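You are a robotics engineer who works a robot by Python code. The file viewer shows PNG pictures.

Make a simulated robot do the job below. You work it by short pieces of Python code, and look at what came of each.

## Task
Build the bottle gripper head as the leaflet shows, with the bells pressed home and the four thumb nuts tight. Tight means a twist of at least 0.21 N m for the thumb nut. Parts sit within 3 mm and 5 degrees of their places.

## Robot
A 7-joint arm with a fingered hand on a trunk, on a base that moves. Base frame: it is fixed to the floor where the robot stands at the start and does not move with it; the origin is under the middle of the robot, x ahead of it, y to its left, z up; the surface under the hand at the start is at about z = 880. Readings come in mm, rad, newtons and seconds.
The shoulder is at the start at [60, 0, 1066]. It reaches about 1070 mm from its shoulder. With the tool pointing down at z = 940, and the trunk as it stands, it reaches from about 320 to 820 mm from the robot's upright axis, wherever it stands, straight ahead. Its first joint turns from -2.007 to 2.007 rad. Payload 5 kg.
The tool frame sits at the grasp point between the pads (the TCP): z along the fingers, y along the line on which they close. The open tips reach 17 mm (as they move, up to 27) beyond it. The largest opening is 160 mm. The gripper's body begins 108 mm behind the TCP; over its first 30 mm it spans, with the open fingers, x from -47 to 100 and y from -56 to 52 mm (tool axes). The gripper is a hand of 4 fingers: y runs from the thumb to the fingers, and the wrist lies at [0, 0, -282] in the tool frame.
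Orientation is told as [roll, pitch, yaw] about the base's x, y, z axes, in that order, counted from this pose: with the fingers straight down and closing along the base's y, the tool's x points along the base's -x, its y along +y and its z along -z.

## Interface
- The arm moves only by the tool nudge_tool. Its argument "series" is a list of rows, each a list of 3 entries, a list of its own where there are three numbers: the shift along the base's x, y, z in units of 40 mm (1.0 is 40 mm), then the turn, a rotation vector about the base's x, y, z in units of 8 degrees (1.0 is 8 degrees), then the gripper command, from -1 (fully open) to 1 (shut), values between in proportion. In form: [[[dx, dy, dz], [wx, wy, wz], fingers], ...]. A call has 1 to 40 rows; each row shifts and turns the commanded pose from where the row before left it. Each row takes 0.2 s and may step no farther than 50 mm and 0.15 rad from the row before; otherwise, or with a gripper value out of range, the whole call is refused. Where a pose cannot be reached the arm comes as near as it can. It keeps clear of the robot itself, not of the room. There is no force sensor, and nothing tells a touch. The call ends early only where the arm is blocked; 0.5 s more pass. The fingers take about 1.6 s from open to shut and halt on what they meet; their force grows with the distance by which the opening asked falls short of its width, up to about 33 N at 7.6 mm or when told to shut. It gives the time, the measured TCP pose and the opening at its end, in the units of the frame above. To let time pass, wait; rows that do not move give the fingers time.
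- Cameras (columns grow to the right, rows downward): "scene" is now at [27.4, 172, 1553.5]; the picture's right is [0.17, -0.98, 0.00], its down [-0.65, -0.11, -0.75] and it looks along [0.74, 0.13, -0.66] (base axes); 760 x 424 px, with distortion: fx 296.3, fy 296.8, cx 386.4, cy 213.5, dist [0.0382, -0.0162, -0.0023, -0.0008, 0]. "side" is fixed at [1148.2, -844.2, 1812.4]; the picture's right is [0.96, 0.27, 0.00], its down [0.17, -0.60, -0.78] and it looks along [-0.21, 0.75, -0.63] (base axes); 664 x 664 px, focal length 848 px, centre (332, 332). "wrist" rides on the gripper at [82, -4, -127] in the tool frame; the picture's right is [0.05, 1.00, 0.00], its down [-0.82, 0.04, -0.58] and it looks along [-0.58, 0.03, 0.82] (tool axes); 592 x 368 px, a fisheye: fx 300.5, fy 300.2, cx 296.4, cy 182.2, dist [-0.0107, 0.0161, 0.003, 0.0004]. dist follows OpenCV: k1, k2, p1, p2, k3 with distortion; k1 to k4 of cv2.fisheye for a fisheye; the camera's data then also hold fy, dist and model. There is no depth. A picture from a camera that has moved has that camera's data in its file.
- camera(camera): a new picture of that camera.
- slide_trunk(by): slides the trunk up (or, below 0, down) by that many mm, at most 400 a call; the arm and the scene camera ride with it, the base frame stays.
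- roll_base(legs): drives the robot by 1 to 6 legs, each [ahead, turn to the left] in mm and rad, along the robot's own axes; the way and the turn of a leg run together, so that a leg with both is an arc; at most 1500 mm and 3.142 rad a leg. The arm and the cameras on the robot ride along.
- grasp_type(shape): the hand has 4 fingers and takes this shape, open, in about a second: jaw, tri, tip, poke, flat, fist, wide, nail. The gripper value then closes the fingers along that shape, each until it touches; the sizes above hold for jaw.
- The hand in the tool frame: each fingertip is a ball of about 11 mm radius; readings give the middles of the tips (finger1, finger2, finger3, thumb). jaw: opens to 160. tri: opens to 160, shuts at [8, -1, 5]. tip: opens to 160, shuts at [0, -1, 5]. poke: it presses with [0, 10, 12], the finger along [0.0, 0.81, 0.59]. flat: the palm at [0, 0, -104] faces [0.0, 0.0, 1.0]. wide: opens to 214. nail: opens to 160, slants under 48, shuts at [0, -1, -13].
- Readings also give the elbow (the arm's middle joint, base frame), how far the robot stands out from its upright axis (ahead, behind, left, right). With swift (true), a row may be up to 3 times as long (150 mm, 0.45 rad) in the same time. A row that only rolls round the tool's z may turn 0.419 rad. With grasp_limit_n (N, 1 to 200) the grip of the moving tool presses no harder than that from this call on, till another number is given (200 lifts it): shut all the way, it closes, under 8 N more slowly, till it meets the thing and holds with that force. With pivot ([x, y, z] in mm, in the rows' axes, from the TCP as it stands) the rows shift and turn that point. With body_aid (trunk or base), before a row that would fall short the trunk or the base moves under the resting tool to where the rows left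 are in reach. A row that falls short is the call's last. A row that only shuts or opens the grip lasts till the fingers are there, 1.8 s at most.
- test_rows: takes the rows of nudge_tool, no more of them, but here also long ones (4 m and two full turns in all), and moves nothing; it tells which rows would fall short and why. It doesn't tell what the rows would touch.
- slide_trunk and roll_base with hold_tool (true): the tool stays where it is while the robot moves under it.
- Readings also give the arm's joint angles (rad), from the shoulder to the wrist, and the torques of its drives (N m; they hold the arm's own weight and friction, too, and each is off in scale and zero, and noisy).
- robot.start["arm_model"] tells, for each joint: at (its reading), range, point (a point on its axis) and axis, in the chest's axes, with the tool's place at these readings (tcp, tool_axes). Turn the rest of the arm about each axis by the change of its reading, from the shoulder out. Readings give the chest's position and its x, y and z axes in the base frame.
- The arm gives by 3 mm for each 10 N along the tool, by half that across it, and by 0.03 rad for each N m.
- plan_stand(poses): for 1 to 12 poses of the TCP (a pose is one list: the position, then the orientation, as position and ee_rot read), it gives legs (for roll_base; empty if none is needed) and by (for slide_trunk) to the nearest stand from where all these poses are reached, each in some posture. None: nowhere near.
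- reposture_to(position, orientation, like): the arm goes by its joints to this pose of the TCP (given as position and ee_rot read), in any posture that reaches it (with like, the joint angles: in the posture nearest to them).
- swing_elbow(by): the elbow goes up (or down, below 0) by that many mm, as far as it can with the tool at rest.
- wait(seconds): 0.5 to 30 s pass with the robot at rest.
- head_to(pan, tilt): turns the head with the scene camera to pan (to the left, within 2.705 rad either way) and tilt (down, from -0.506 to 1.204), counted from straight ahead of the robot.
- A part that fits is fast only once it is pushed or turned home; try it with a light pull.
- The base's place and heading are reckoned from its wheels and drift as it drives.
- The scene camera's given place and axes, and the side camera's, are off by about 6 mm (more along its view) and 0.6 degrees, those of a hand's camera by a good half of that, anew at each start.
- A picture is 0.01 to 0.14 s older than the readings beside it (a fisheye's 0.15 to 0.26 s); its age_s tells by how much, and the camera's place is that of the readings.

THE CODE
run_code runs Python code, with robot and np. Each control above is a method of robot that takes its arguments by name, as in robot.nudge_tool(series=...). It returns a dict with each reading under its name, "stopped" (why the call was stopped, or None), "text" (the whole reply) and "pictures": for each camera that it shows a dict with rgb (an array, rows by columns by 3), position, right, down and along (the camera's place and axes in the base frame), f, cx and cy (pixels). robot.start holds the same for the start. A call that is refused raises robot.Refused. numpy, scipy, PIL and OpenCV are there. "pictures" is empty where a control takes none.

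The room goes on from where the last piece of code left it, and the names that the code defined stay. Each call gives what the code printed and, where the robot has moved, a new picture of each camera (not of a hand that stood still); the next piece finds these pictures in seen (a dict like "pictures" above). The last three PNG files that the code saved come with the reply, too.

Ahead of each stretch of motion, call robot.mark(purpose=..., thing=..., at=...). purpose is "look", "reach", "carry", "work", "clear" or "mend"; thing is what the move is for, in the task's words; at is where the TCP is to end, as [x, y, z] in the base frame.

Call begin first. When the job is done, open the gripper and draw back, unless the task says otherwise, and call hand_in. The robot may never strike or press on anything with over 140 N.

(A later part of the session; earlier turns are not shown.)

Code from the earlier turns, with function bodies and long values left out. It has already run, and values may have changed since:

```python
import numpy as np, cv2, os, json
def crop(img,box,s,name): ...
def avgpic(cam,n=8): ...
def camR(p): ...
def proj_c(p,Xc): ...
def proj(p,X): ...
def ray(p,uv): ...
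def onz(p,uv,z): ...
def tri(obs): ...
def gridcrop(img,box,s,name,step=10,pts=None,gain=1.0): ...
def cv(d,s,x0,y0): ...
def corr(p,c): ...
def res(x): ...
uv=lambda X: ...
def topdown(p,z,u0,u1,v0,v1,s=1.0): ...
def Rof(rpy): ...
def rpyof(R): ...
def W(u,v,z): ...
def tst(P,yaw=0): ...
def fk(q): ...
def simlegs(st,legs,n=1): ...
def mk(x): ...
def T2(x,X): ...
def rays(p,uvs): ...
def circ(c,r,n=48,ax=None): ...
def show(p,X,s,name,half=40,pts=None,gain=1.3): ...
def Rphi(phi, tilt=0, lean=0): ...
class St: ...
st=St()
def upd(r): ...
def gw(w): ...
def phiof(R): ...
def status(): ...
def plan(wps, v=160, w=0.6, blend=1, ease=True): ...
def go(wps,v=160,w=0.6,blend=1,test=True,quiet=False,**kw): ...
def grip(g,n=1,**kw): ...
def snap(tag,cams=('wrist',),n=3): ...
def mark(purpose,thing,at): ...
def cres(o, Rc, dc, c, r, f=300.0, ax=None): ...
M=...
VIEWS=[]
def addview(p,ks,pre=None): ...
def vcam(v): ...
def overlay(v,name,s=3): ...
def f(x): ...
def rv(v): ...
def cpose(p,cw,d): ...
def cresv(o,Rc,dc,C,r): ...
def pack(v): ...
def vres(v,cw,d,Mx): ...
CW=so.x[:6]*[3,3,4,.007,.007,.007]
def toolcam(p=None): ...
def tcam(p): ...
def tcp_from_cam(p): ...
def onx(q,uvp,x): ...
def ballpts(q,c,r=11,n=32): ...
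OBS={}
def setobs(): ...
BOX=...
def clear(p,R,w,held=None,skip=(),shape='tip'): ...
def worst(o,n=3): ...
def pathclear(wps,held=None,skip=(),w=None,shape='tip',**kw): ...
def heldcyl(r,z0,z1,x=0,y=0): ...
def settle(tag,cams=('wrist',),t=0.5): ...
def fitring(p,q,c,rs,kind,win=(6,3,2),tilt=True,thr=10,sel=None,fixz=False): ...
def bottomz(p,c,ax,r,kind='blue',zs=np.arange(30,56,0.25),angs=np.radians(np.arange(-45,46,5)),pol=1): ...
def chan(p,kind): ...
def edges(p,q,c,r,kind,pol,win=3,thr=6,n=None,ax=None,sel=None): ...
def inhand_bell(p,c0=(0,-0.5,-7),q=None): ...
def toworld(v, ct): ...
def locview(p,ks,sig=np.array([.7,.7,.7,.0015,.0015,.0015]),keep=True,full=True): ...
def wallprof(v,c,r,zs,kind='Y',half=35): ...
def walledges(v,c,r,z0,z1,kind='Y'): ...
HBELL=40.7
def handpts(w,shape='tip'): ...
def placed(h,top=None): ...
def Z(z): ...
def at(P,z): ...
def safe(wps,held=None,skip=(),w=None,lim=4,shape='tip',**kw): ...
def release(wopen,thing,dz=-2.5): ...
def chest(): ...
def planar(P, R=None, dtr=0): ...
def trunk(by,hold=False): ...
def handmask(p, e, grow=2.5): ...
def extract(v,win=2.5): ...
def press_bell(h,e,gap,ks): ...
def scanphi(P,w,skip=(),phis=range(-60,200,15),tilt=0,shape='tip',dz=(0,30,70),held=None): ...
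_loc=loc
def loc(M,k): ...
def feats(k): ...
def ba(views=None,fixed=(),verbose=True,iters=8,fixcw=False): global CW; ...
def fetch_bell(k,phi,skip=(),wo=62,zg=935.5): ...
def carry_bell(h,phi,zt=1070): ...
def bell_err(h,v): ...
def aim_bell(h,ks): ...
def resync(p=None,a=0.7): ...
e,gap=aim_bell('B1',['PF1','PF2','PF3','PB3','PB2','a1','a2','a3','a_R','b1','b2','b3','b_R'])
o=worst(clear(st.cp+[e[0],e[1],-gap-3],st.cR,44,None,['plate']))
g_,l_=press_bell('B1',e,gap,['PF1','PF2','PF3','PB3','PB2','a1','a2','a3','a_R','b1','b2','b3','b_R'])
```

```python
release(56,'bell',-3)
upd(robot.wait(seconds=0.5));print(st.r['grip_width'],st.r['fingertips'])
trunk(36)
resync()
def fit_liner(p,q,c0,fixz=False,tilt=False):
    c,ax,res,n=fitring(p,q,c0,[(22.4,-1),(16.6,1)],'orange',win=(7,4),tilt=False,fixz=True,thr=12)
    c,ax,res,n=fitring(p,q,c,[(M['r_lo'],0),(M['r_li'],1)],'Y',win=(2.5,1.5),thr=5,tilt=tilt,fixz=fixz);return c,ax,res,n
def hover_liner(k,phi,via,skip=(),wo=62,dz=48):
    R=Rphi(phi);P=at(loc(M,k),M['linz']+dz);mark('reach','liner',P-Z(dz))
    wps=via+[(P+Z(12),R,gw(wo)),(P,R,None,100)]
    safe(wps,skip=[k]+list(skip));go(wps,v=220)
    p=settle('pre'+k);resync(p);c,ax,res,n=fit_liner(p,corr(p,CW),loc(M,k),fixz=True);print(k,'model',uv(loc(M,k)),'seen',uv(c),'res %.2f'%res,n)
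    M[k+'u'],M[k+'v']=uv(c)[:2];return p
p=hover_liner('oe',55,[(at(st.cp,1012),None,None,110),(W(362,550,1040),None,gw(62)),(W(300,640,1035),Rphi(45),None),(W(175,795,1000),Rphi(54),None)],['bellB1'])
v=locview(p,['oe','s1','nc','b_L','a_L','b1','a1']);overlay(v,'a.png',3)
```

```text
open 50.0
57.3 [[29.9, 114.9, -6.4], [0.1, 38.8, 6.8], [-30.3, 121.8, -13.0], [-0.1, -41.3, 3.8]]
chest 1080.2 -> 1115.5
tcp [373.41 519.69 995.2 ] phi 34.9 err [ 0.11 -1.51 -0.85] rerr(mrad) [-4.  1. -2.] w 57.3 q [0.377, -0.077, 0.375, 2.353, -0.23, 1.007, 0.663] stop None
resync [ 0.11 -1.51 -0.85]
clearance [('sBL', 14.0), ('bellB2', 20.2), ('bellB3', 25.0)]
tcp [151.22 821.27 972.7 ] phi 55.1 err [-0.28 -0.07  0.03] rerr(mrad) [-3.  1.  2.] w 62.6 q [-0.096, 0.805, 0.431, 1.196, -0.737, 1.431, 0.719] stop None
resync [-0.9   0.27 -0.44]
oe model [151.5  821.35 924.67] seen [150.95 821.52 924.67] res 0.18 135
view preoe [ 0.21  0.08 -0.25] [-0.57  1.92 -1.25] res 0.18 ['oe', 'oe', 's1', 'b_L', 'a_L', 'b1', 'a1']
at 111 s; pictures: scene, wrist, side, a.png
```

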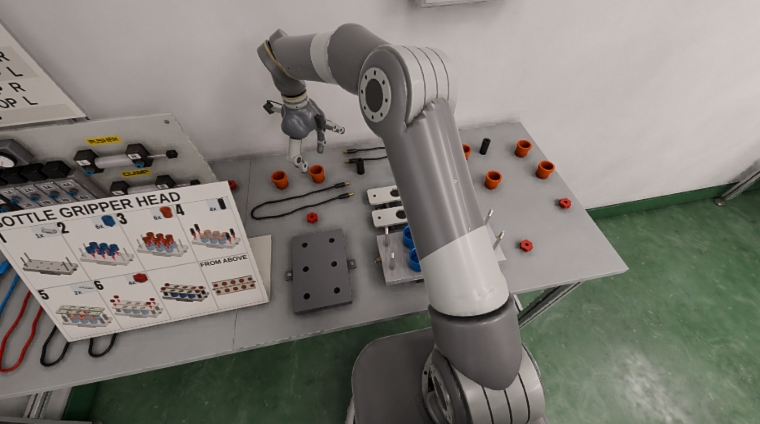

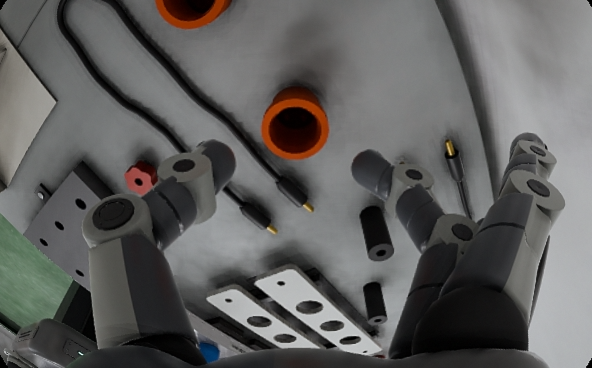

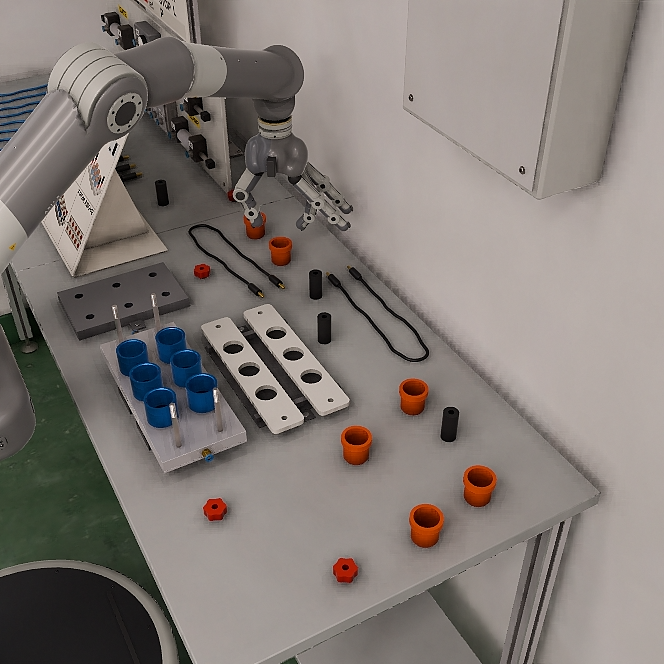

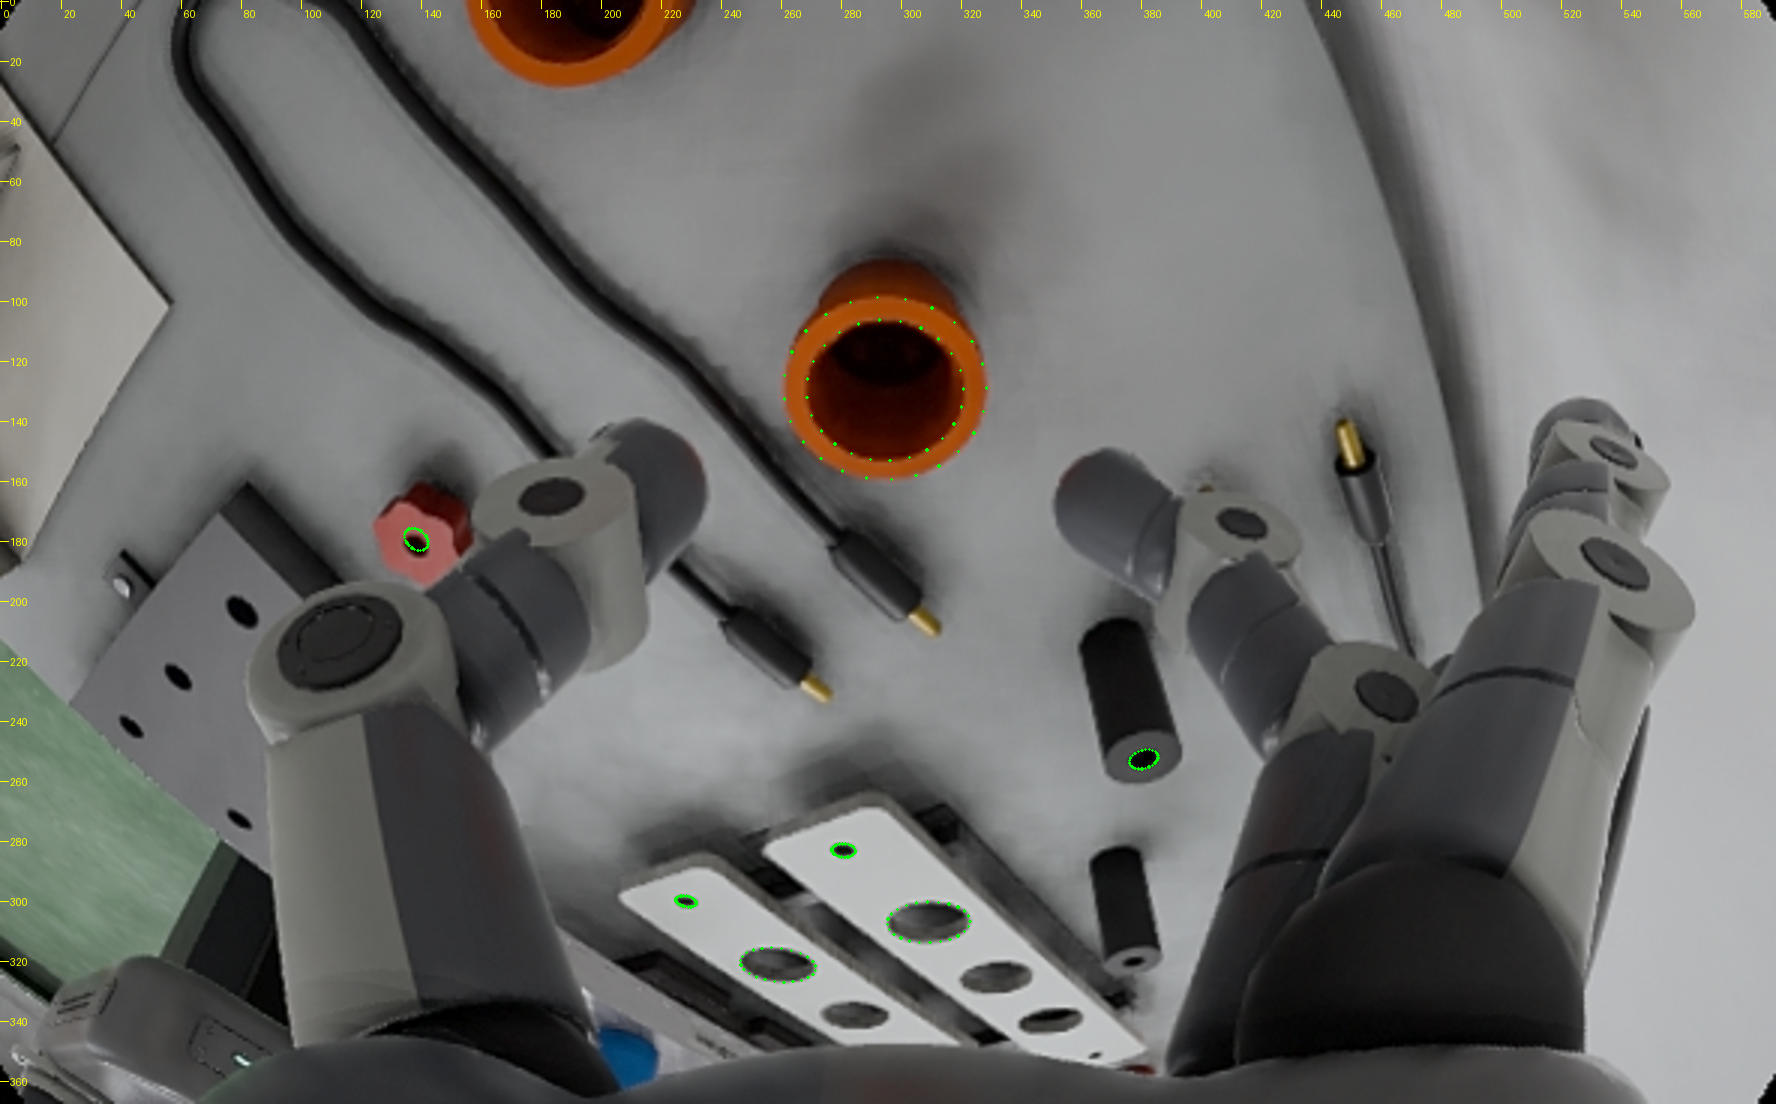

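```python
def inhand_liner(p,c0=(0,0,0),tilt=True):
    c,ax,res,n=fit_liner(p,tcam(p),c0,tilt=tilt);print('in hand',c,'tilt',np.degrees(ax),'res %.2f'%res,n);return c,ax
P=at(loc(M,'oe'),M['linz']-0.5)+st.cR@[0,0.3,0]
go([(at(P,P[2]+25),None,gw(60),110),(P,None,None,80)])
grip(gw(36),grasp_limit_n=14)
p=settle('gripoe');print(st.r['grip_width'],st.r['fingertips']);c,ax=inhand_liner(p)
q=tcam(p);gridcrop(p['rgb'],(190,80,400,240),6,'a.png',10,proj(q,np.vstack([circ(c,M['r_lo'],36,ax),circ(c,M['r_li'],36,ax)])),1.3)
```

```text
tcp [150.84 822.04 923.9 ] phi 55.0 err [-0.77 -0.03 -0.3 ] rerr(mrad) [-3.  1.  0.] w 61.0 q [-0.098, 0.853, 0.419, 1.236, -0.717, 1.323, 0.773] stop None
tcp [150.91 822.11 924.2 ] phi 55.0 err [-0.7   0.04  0.  ] rerr(mrad) [-3.  1.  0.] w 41.2 q [-0.098, 0.853, 0.419, 1.237, -0.716, 1.321, 0.775] stop None
tips [[28.7, 112.8, -4.9], [0.1, 29.7, 5.7], [-29.4, 113.3, -5.5], [0.1, -32.0, 4.5]]
41.2 [[29.8, 100.5, 1.3], [0.1, 29.7, 5.7], [-29.8, 100.3, 2.8], [0.1, -32.0, 4.5]]
in hand [ 0.36  0.15 -1.81] tilt [ 0.22 -1.4 ] res 0.14 126
at 113 s; pictures: scene, wrist, side, a.png
```

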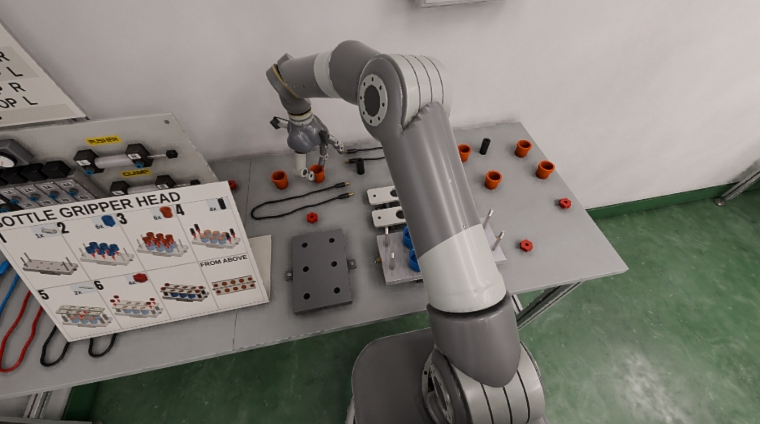

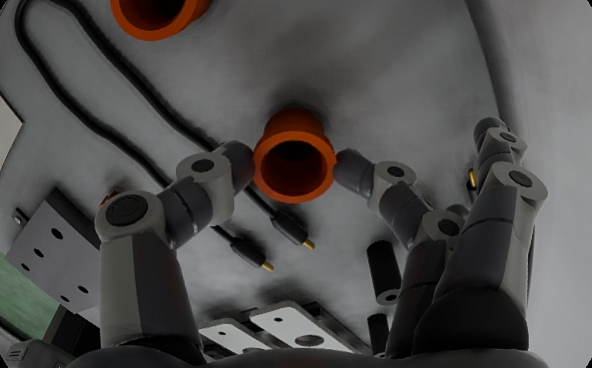

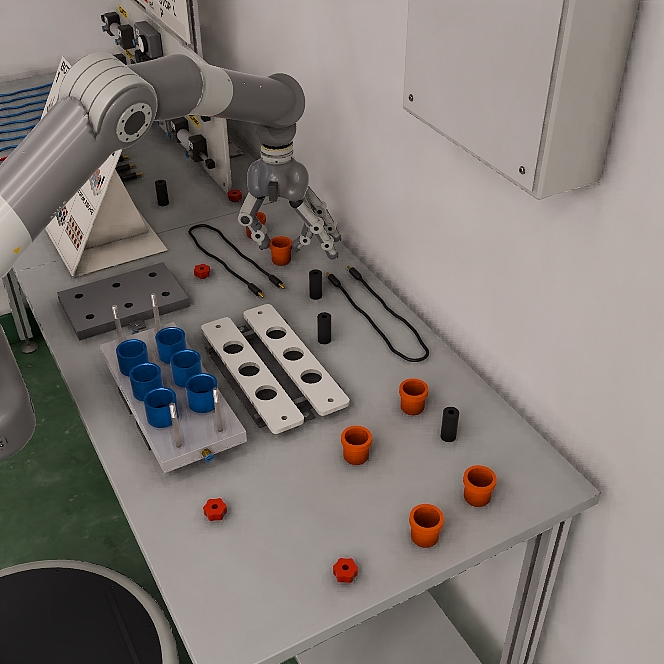

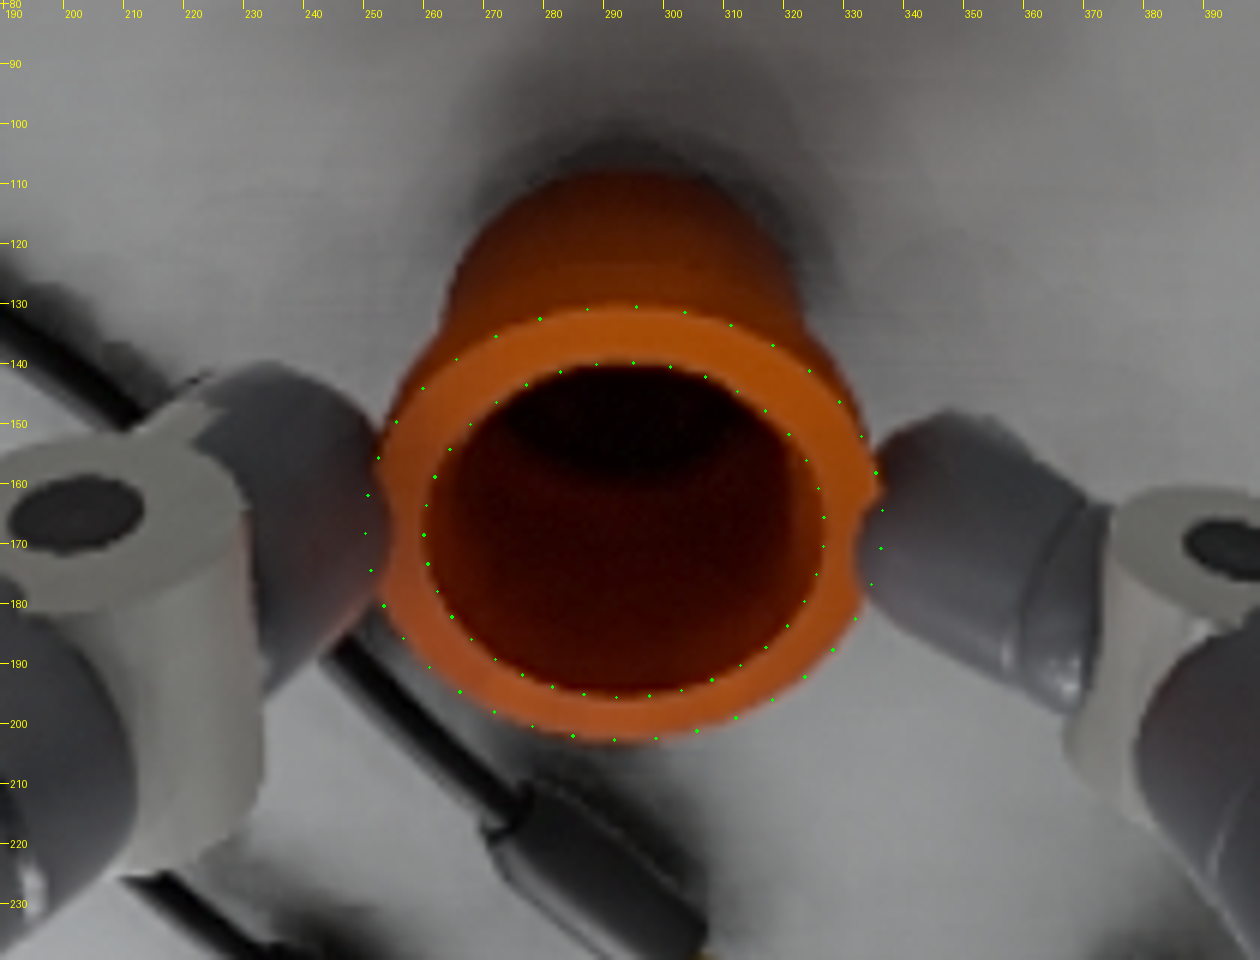

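```python
HLIN=41.5;FL=9.6
M['hlin']=HBELL+FL
_loc2=loc;_feats2=feats
def loc(M,k):
    if k[0]=='Q': return _loc(M,k[1:])+np.array([0,0,M['hlin']])
    return _loc2(M,k)
def feats(k):
    if k[0]=='Q': return [('r_lo','Y',0,6),('r_li','Y',1,6)]
    return _feats2(k)
HL=np.vstack([heldcyl(22.3,-2,8),heldcyl(19.5,8,40)])
def heldmask(p,e,r,z0,z1):
    q=tcam(p);d=rays(p,e)@camR(q).T;ok=np.ones(len(e),bool)
    for z in np.linspace(z0,z1,8):
        X=q['position']+d*((z-q['position'][2])/d[:,2])[:,None];ok&=np.hypot(X[:,0],X[:,1])>r
    return ok
def extract(v,win=2.5):
    q=vcam(v);v['E']=[]
    for k in v['ks']:
        for rk,kind,pol,thr in feats(k):
            e=edges(v['p'],q,loc(M,k),M[rk],kind,pol,win,thr);e=e[handmask(v['p'],e)]
            if 'held' in v['p'] and len(e): e=e[heldmask(v['p'],e,*v['p']['held'])]
            if len(e)>=8: v['E'].append((k,rk,rays(v['p'],e),e))
def aim_liner(h,ks):
    p=settle('hoverL'+h);p['held']=(24.5,-2,41);resync(p);v=locview(p,ks);overlay(v,'a.png',2)
    c,ax=inhand_liner(p,(0,0,-1.5));ax=(ax+np.radians([.15,.2]))*.7;top=toworld(v,c);bot=toworld(v,c+[HLIN*ax[0],HLIN*ax[1],HLIN])
    T=loc(M,'P'+h);e=T-bot;e2=T-top;print('error bottom',uv(e),'top',uv(e2)[:2]);return e,e2
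def carry_liner(h,phi,via):
    R=Rphi(phi);T=at(loc(M,h),M['pz']+HBELL+HLIN+4);mark('carry','liner',T-Z(36))
    wps=[(st.cp+Z(20),None,None,80)]+via+[(T,R,None,90)]
    safe(wps,HL,skip=['table'],w=42,lim=3);go(wps,v=220)
del OBS['oe']
carry_liner('F1',135,[(W(165,800,985),Rphi(58),None),(W(330,640,1035),Rphi(112),None),(W(372,555,1030),Rphi(135),None),(W(372,470,1019),None,None,130)])
e,e2=aim_liner('F1',['PF1','PF2','PF3','PB1','PB2','PB3','a1','a2','a3','a_L','b1','b2'])
```

```text
clearance [('bellF1', 5.7), ('sBL', 11.0), ('bellB1', 12.0)]
tcp [ 371.41  455.48 1013.3 ] phi 135.1 err [-0.86 -0.48 -0.72] rerr(mrad) [-1.  2.  1.] w 41.2 q [0.517, -0.311, 0.457, 2.489, -0.127, 1.103, -1.265] stop None
resync [ 0.55 -0.19 -0.79]
view hoverLF1 [ 0.83 -0.4  -0.94] [0.29 1.17 0.64] res 0.27 ['PF1', 'PF3', 'PB1', 'PB2', 'PB2', 'PB3', 'PB3', 'a2', 'a3', 'a_L', 'b2']
in hand [ 0.25  0.41 -2.14] tilt [-0.03 -0.93] res 0.16 131
error bottom [ 0.11  0.34 -5.62] top [ 0.27 -0.09]
at 118 s; pictures: scene, wrist, side, a.png
```

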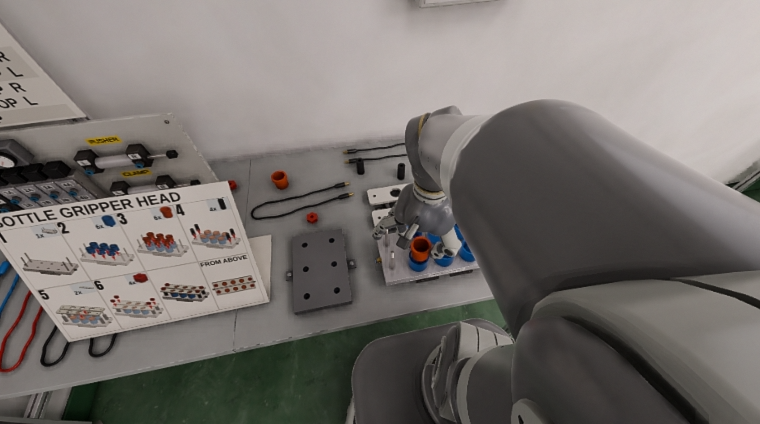

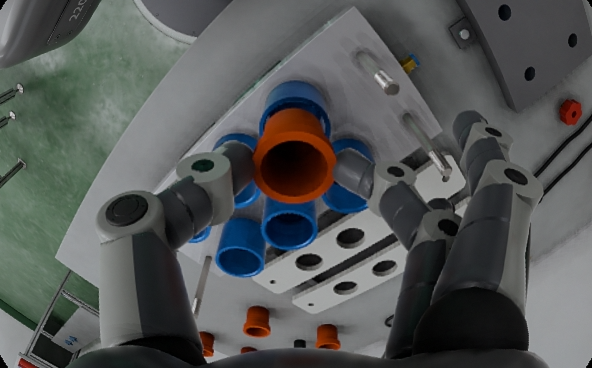

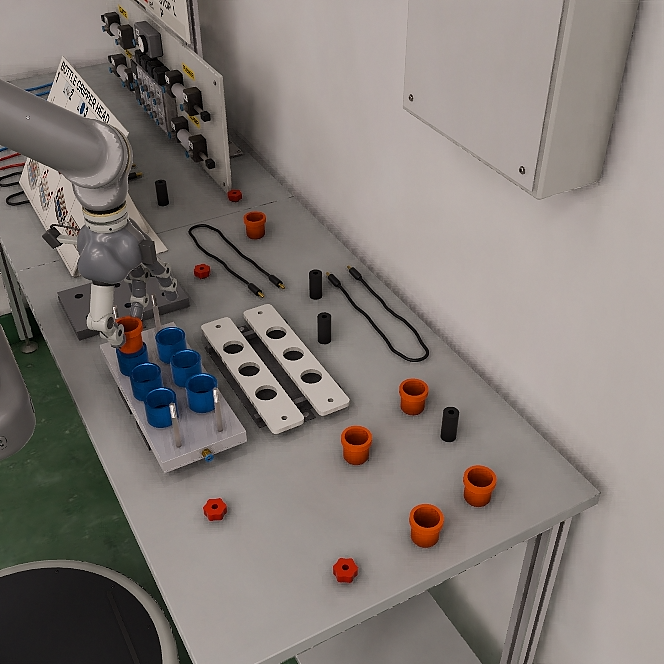

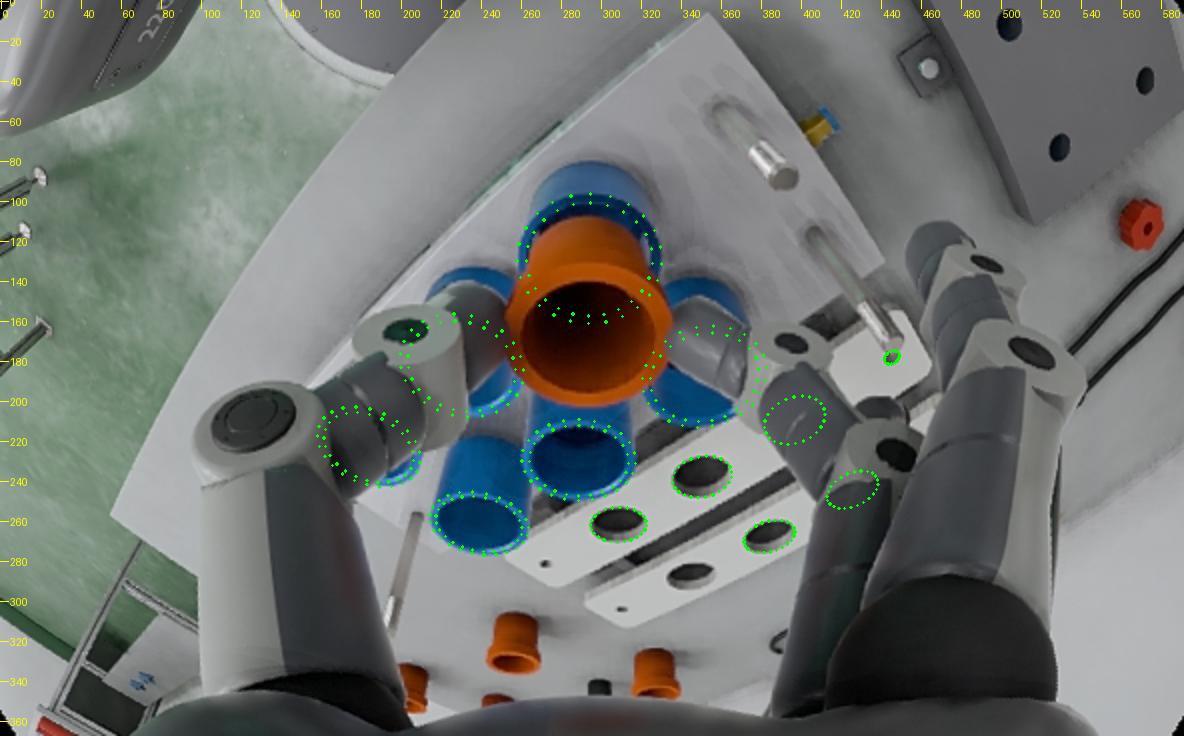

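```python
def liner_h(h,p,ks,c0):
    v=locview(p,ks,keep=False,full=False);q=vcam(v);c,ax,res,n=fit_liner(p,q,c0,tilt=True)
    print('liner top over bell rim %.1f'%(c[2]-M['pz']-HBELL),'offset',uv(c-loc(M,h))[:2],'tilt',np.degrees(ax),'res %.2f'%res,n);return c[2]-M['pz']-HBELL
dz=e[2]-(HLIN-FL)+4.5;a=st.cp+[(e[0]+e2[0])/2,(e[1]+e2[1])/2,0]
go([(a+Z(-3),None,None,15),(a+Z(-12),None,None,30),(a+Z(dz),None,None,50)])
ksF1=['PF2','PF3','PB1','PB2','PB3','a2','a3','a_R','b2','b3','b_R']
p=settle('inL');p['held']=(24.5,-2,41);liner_h('F1',p,ksF1,loc(M,'QF1')+Z(4.5))
release(56,'liner',0)
p=settle('relL');p['held']=(24.5,-2,41);print(st.r['grip_width']);liner_h('F1',p,ksF1,loc(M,'QF1')+Z(1))
gridcrop(p['rgb'],(170,60,420,280),5,'a.png',20,None,1.3);show(snap('s',('side',)),loc(M,'QF1'),10,'b.png',45)
```

```text
tcp [372.71 454.66 982.6 ] phi 135.0 err [-0.14 -1.28  2.15] rerr(mrad) [-4.  1. -1.] w 41.5 q [0.518, -0.243, 0.482, 2.536, -0.103, 0.969, -1.197] stop None
view inL [ 0.43  0.93 -0.17] [ 2.35 -0.37 -1.69] res 0.28 ['PF2', 'PF2', 'PF3', 'PF3', 'PB1', 'PB1', 'PB2', 'PB2', 'PB3', 'PB3', 'a2', 'a3', 'a_R', 'b2', 'b3', 'b_R']
liner top over bell rim 16.3 offset [-1.15 -1.26] tilt [0.49 0.64] res 0.15 119
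open 56.4
56.4
view relL [ 0.33  1.02 -0.14] [ 2.55 -0.1  -2.01] res 0.24 ['PF2', 'PF2', 'PF3', 'PF3', 'PB1', 'PB1', 'PB2', 'PB2', 'PB3', 'PB3', 'a2', 'a3', 'a_R', 'b2', 'b3', 'b_R']
liner top over bell rim 12.5 offset [-0.9  -2.06] tilt [ 1.23 -0.16] res 0.20 132
at 122 s; pictures: scene, wrist, side, a.png, b.png
```

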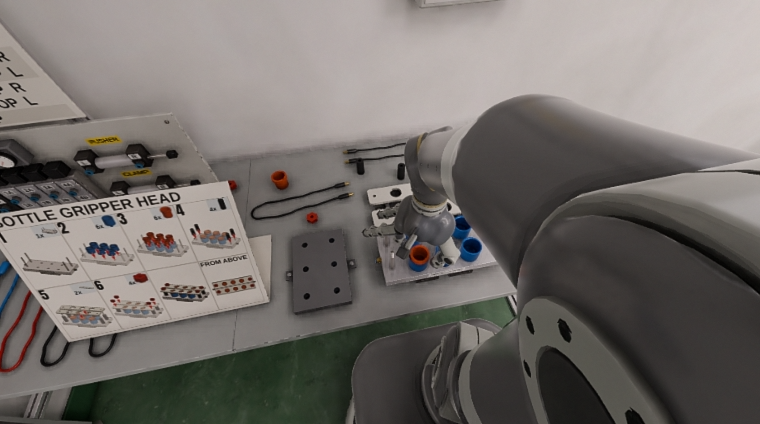

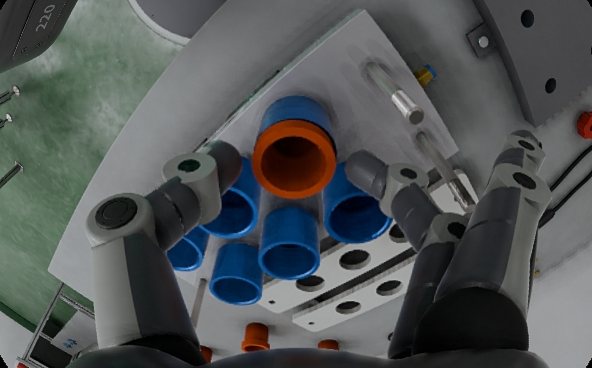

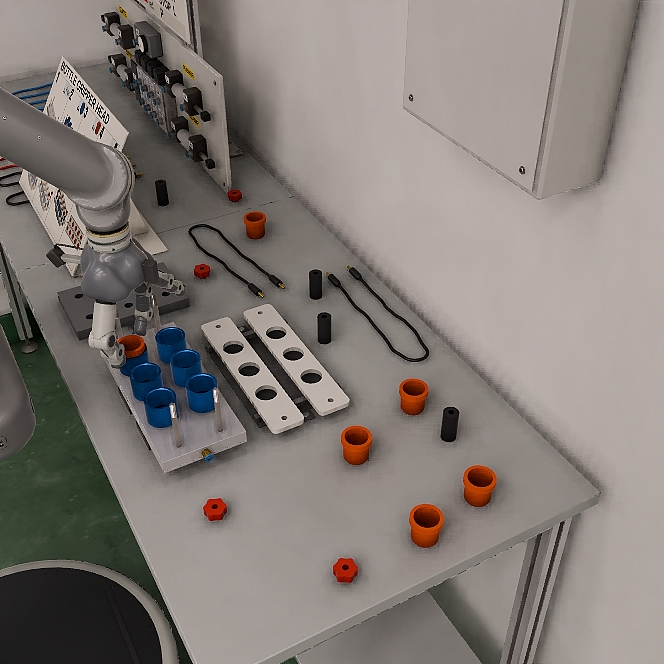

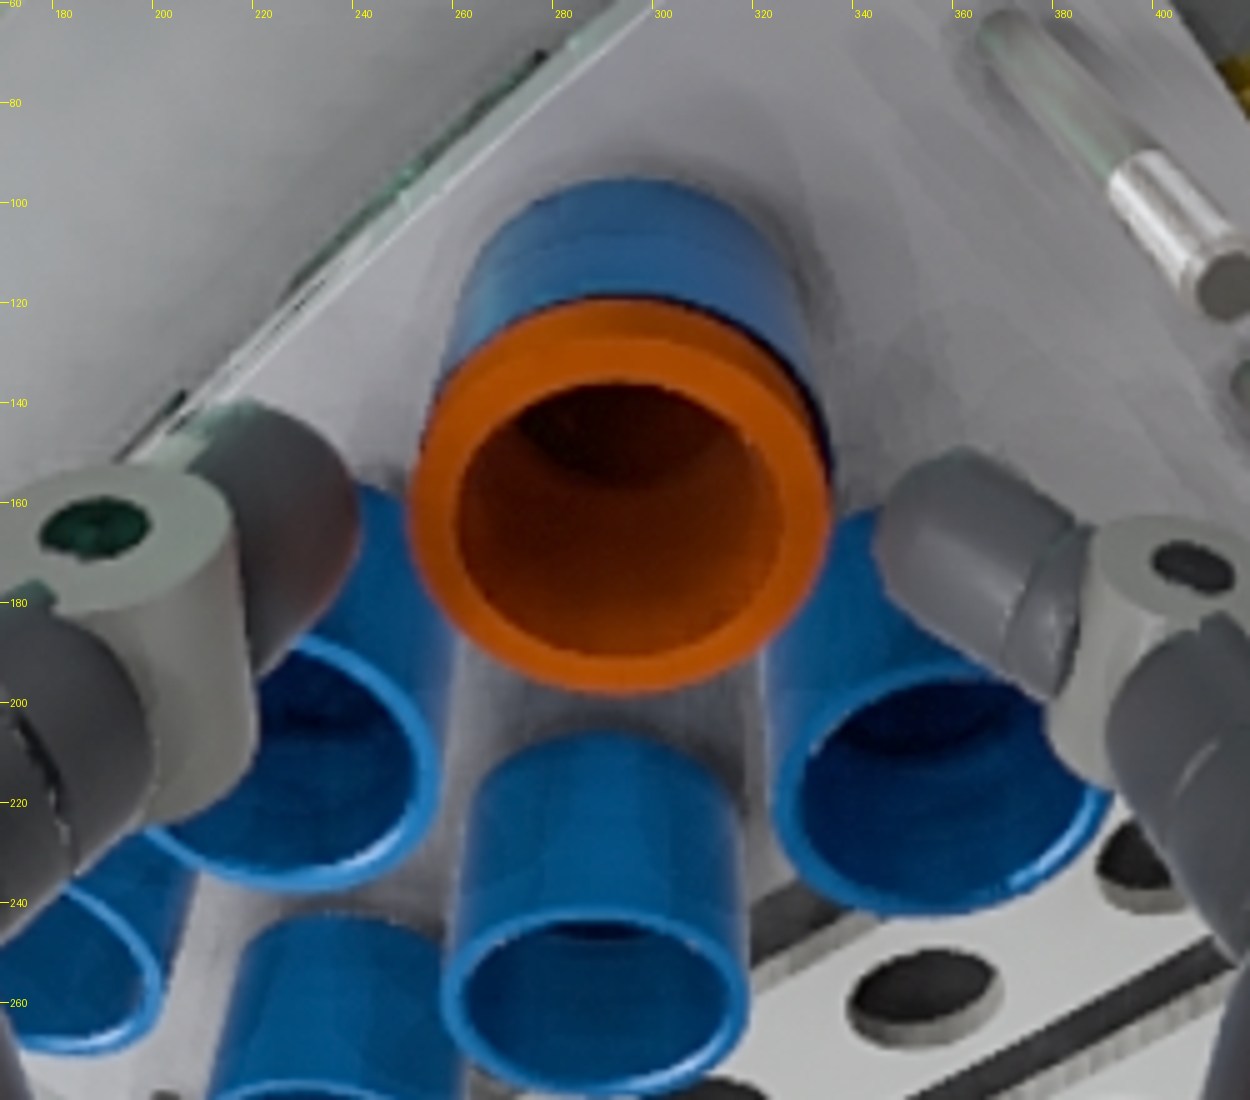

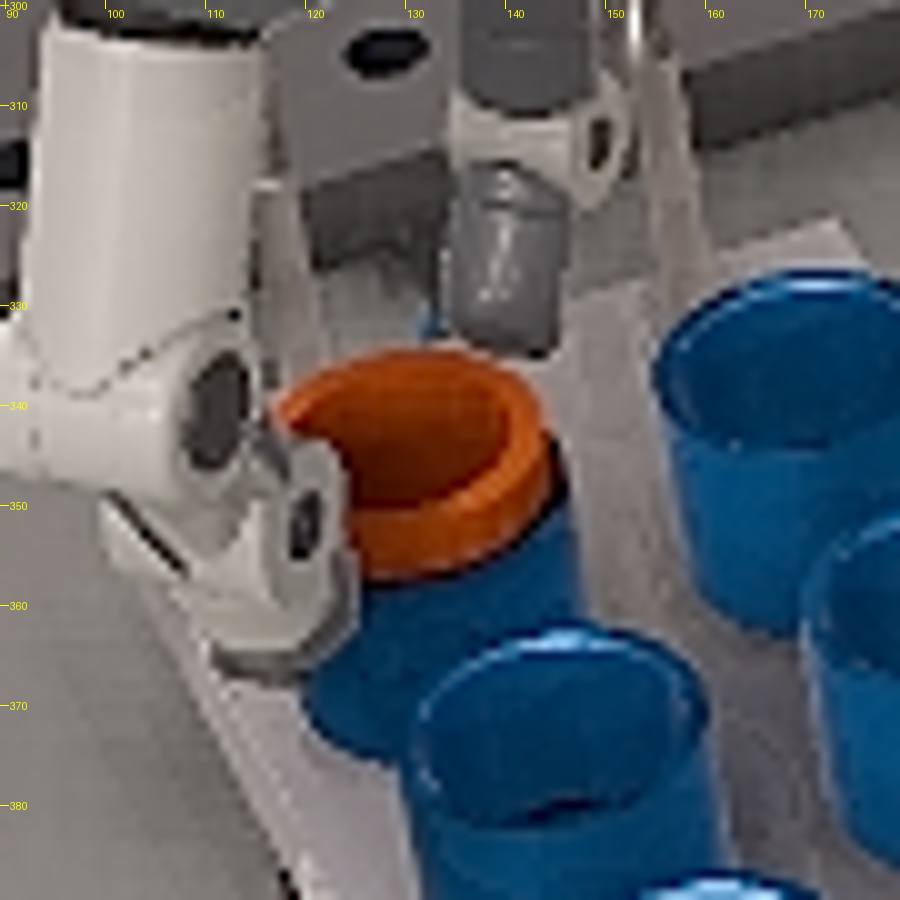

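```python
v=locview(p,ksF1,keep=False,full=False);c,ax,res,n=fit_liner(p,vcam(v),loc(M,'QF1')+Z(2),tilt=False);print(uv(c-loc(M,'PF1')),res)
for kind in ['Y','R']: print(kind,'flange',walledges(v,c,22.2,4,20,kind))
print('bell edge',walledges(v,loc(M,'PF1'),23.4,-8,8,'B'),'bell foot',walledges(v,loc(M,'PF1'),23.4,28,48))
q=vcam(v);pts=np.vstack([circ(loc(M,'PF1'),23.4,48),circ(c,22.2,48),circ(c-Z(12),22.2,48)])
gridcrop(p['rgb'],(235,85,355,205),10,'a.png',10,proj(q,pts),1.5)
```

```text
view relL [ 0.33  1.02 -0.14] [ 2.55 -0.1  -2.01] res 0.24 ['PF2', 'PF2', 'PF3', 'PF3', 'PB1', 'PB1', 'PB2', 'PB2', 'PB3', 'PB3', 'a2', 'a3', 'a_R', 'b2', 'b3', 'b_R']
[-0.52 -1.62 11.53] 0.19981304784290144
Y flange [(9.0, -3.36), (12.25, 2.46)]
R flange [(9.25, -7.25)]
bell edge [(0.5, 6.2)] bell foot [(38.5, 1.98)]
at 122 s; pictures: a.png
```

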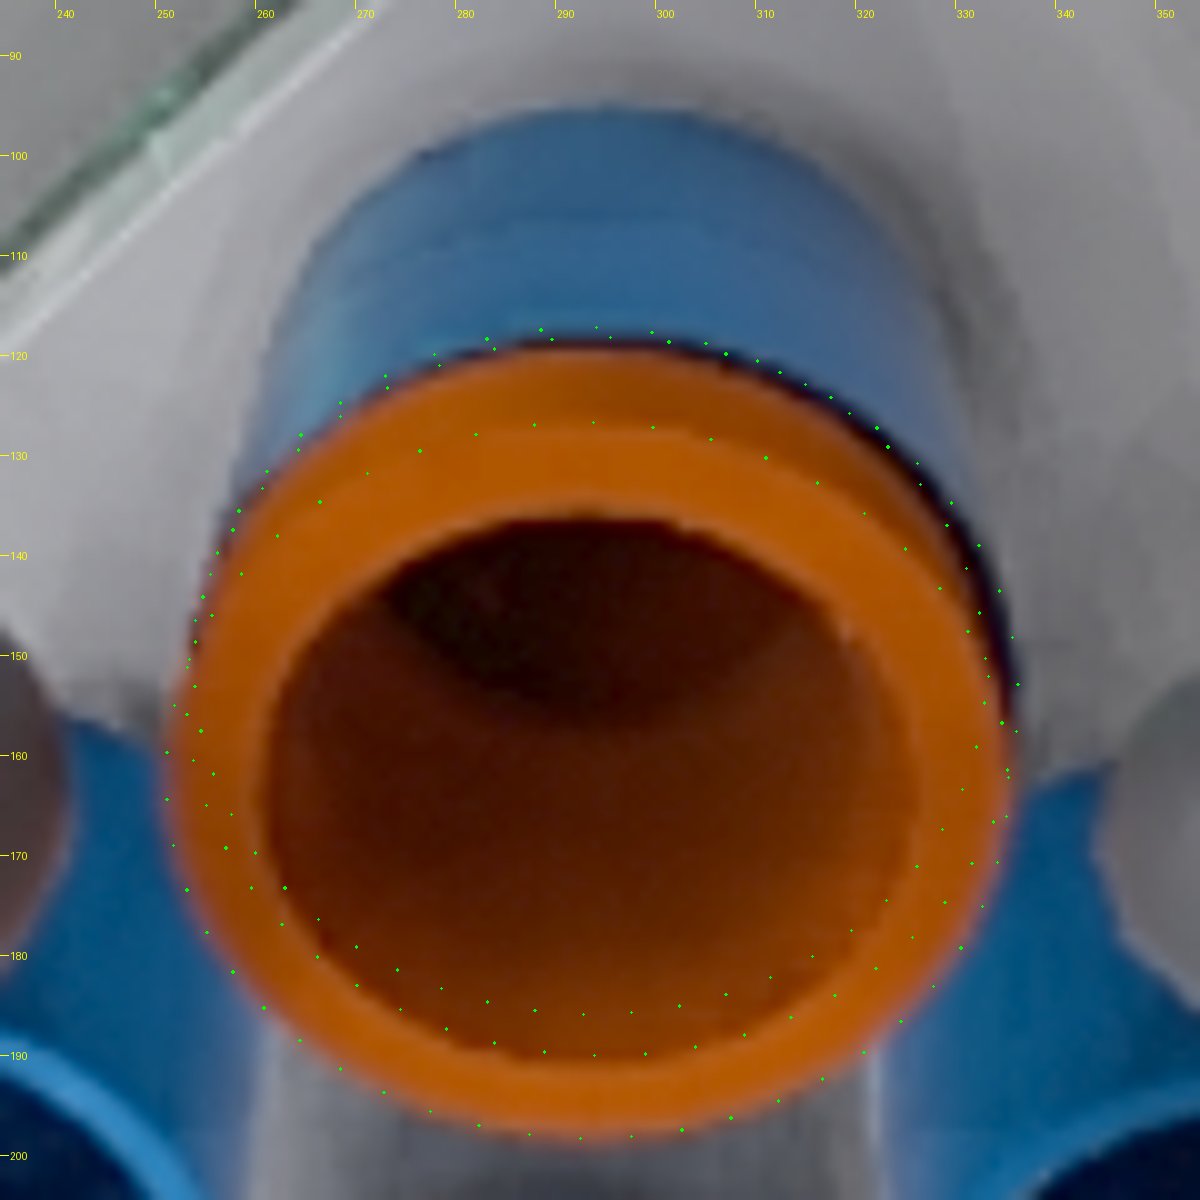

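```python
FL=10;M['hlin']=HBELL+FL;placed('F1',HBELL+FL)
def fit_liner(p,q,c0,fixz=False,tilt=False):
    c,ax,res,n=fitring(p,q,c0,[(22.4,-1),(16.6,1)],'orange',win=(7,4),tilt=False,fixz=True,thr=12)
    c,ax,res,n=fitring(p,q,c,[(22.38,0),(17.3,1)],'Y',win=(2.5,1.5),thr=5,tilt=tilt,fixz=fixz);return c,ax,res,n
def take_liner(k):
    P=at(loc(M,k),M['linz']-0.5)+st.cR@[0,0.3,0]
    go([(at(P,P[2]+25),None,gw(60),110),(P,None,None,80)],quiet=True)
    r=grip(gw(34),grasp_limit_n=14);del OBS[k];assert 38<r['grip_width']<44
def put_liner(h,e,e2,ks):
    dz=e[2]-(HLIN-FL)+5;a=st.cp+[(e[0]+e2[0])/2,(e[1]+e2[1])/2,0]
    go([(a+Z(-3),None,None,15),(a+Z(-12),None,None,30),(a+Z(dz),None,None,50)])
    if st.p[2]-st.cp[2]>5: raise RuntimeError('liner stopped high')
    release(56,'liner',0)
    p=settle('relL'+h);p['held']=(24.5,-2,41);hh=liner_h(h,p,ks,loc(M,'Q'+h));placed(h,HBELL+FL);return hh
p=hover_liner('of',62,[(at(st.cp,1010),None,None,110),(W(372,535,1042),None,gw(62)),(W(280,640,1040),Rphi(100),None),(W(75,800,1000),Rphi(64),None)],['bellF1'])
v=locview(p,['of','s1','s2','nc','b_L','a_L']);overlay(v,'b.png',2)
take_liner('of')
carry_liner('F2',-45,[(W(60,805,985),Rphi(58),None),(W(330,660,1045),Rphi(-10),None),(W(432,560,1040),Rphi(-45),None),(W(436,470,1022),None,None,130)])
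e,e2=aim_liner('F2',['PF2','PF3','PB1','PB2','PB3'])
```

```text
clearance [('sBL', 9.7), ('bellB1', 14.0), ('bellF2', 14.2)]
tcp [ 44.62 820.99 972.3 ] phi 61.8 err [ 0.9  -0.71 -0.45] rerr(mrad) [-4. -3. -3.] w 61.8 q [-0.304, 0.935, 0.391, 0.939, -0.787, 1.574, 0.651] stop None
resync [ 1.09 -0.24  0.15]
of model [ 43.72 821.69 924.75] seen [ 41.34 819.26 924.76] res 0.18 138
view preof [-0.02 -0.47  0.27] [ 0.8  -0.26  0.16] res 0.14 ['of', 'of', 'nc', 'b_L', 'a_L']
tcp [ 41.2  819.27 923.8 ] phi 61.8 err [ 0.34 -0.5  -0.69] rerr(mrad) [-2.  1. -3.] w 41.9 q [-0.302, 0.976, 0.391, 0.993, -0.759, 1.459, 0.714] stop None
tips [[30.3, 113.3, -5.9], [-0.1, 28.9, 5.3], [-29.8, 114.2, -6.0], [0.0, -32.5, 3.1]]
clearance [('bellF2', 6.0), ('bellB2', 14.8), ('bellF1', 21.4)]
tcp [ 435.33  456.65 1014.8 ] phi -45.0 err [-1.13  0.76  0.48] rerr(mrad) [ 6. -0. -0.] w 41.1 q [0.248, -0.262, 0.03, 2.478, -0.281, 1.079, 1.84] stop None
resync [-0.51  0.5   0.43]
view hoverLF2 [-0.44  1.23 -0.23] [-0.6  -1.53 -0.  ] res 0.30 ['PF2', 'PF3', 'PF3', 'PB1', 'PB1', 'PB2', 'PB2', 'PB3']
in hand [ 0.32  0.13 -1.24] tilt [-0.01 -1.19] res 0.16 100
error bottom [ 1.22 -0.85 -6.21] top [ 0.99 -0.34]
at 135 s; pictures: scene, wrist, side, b.png, a.png
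```

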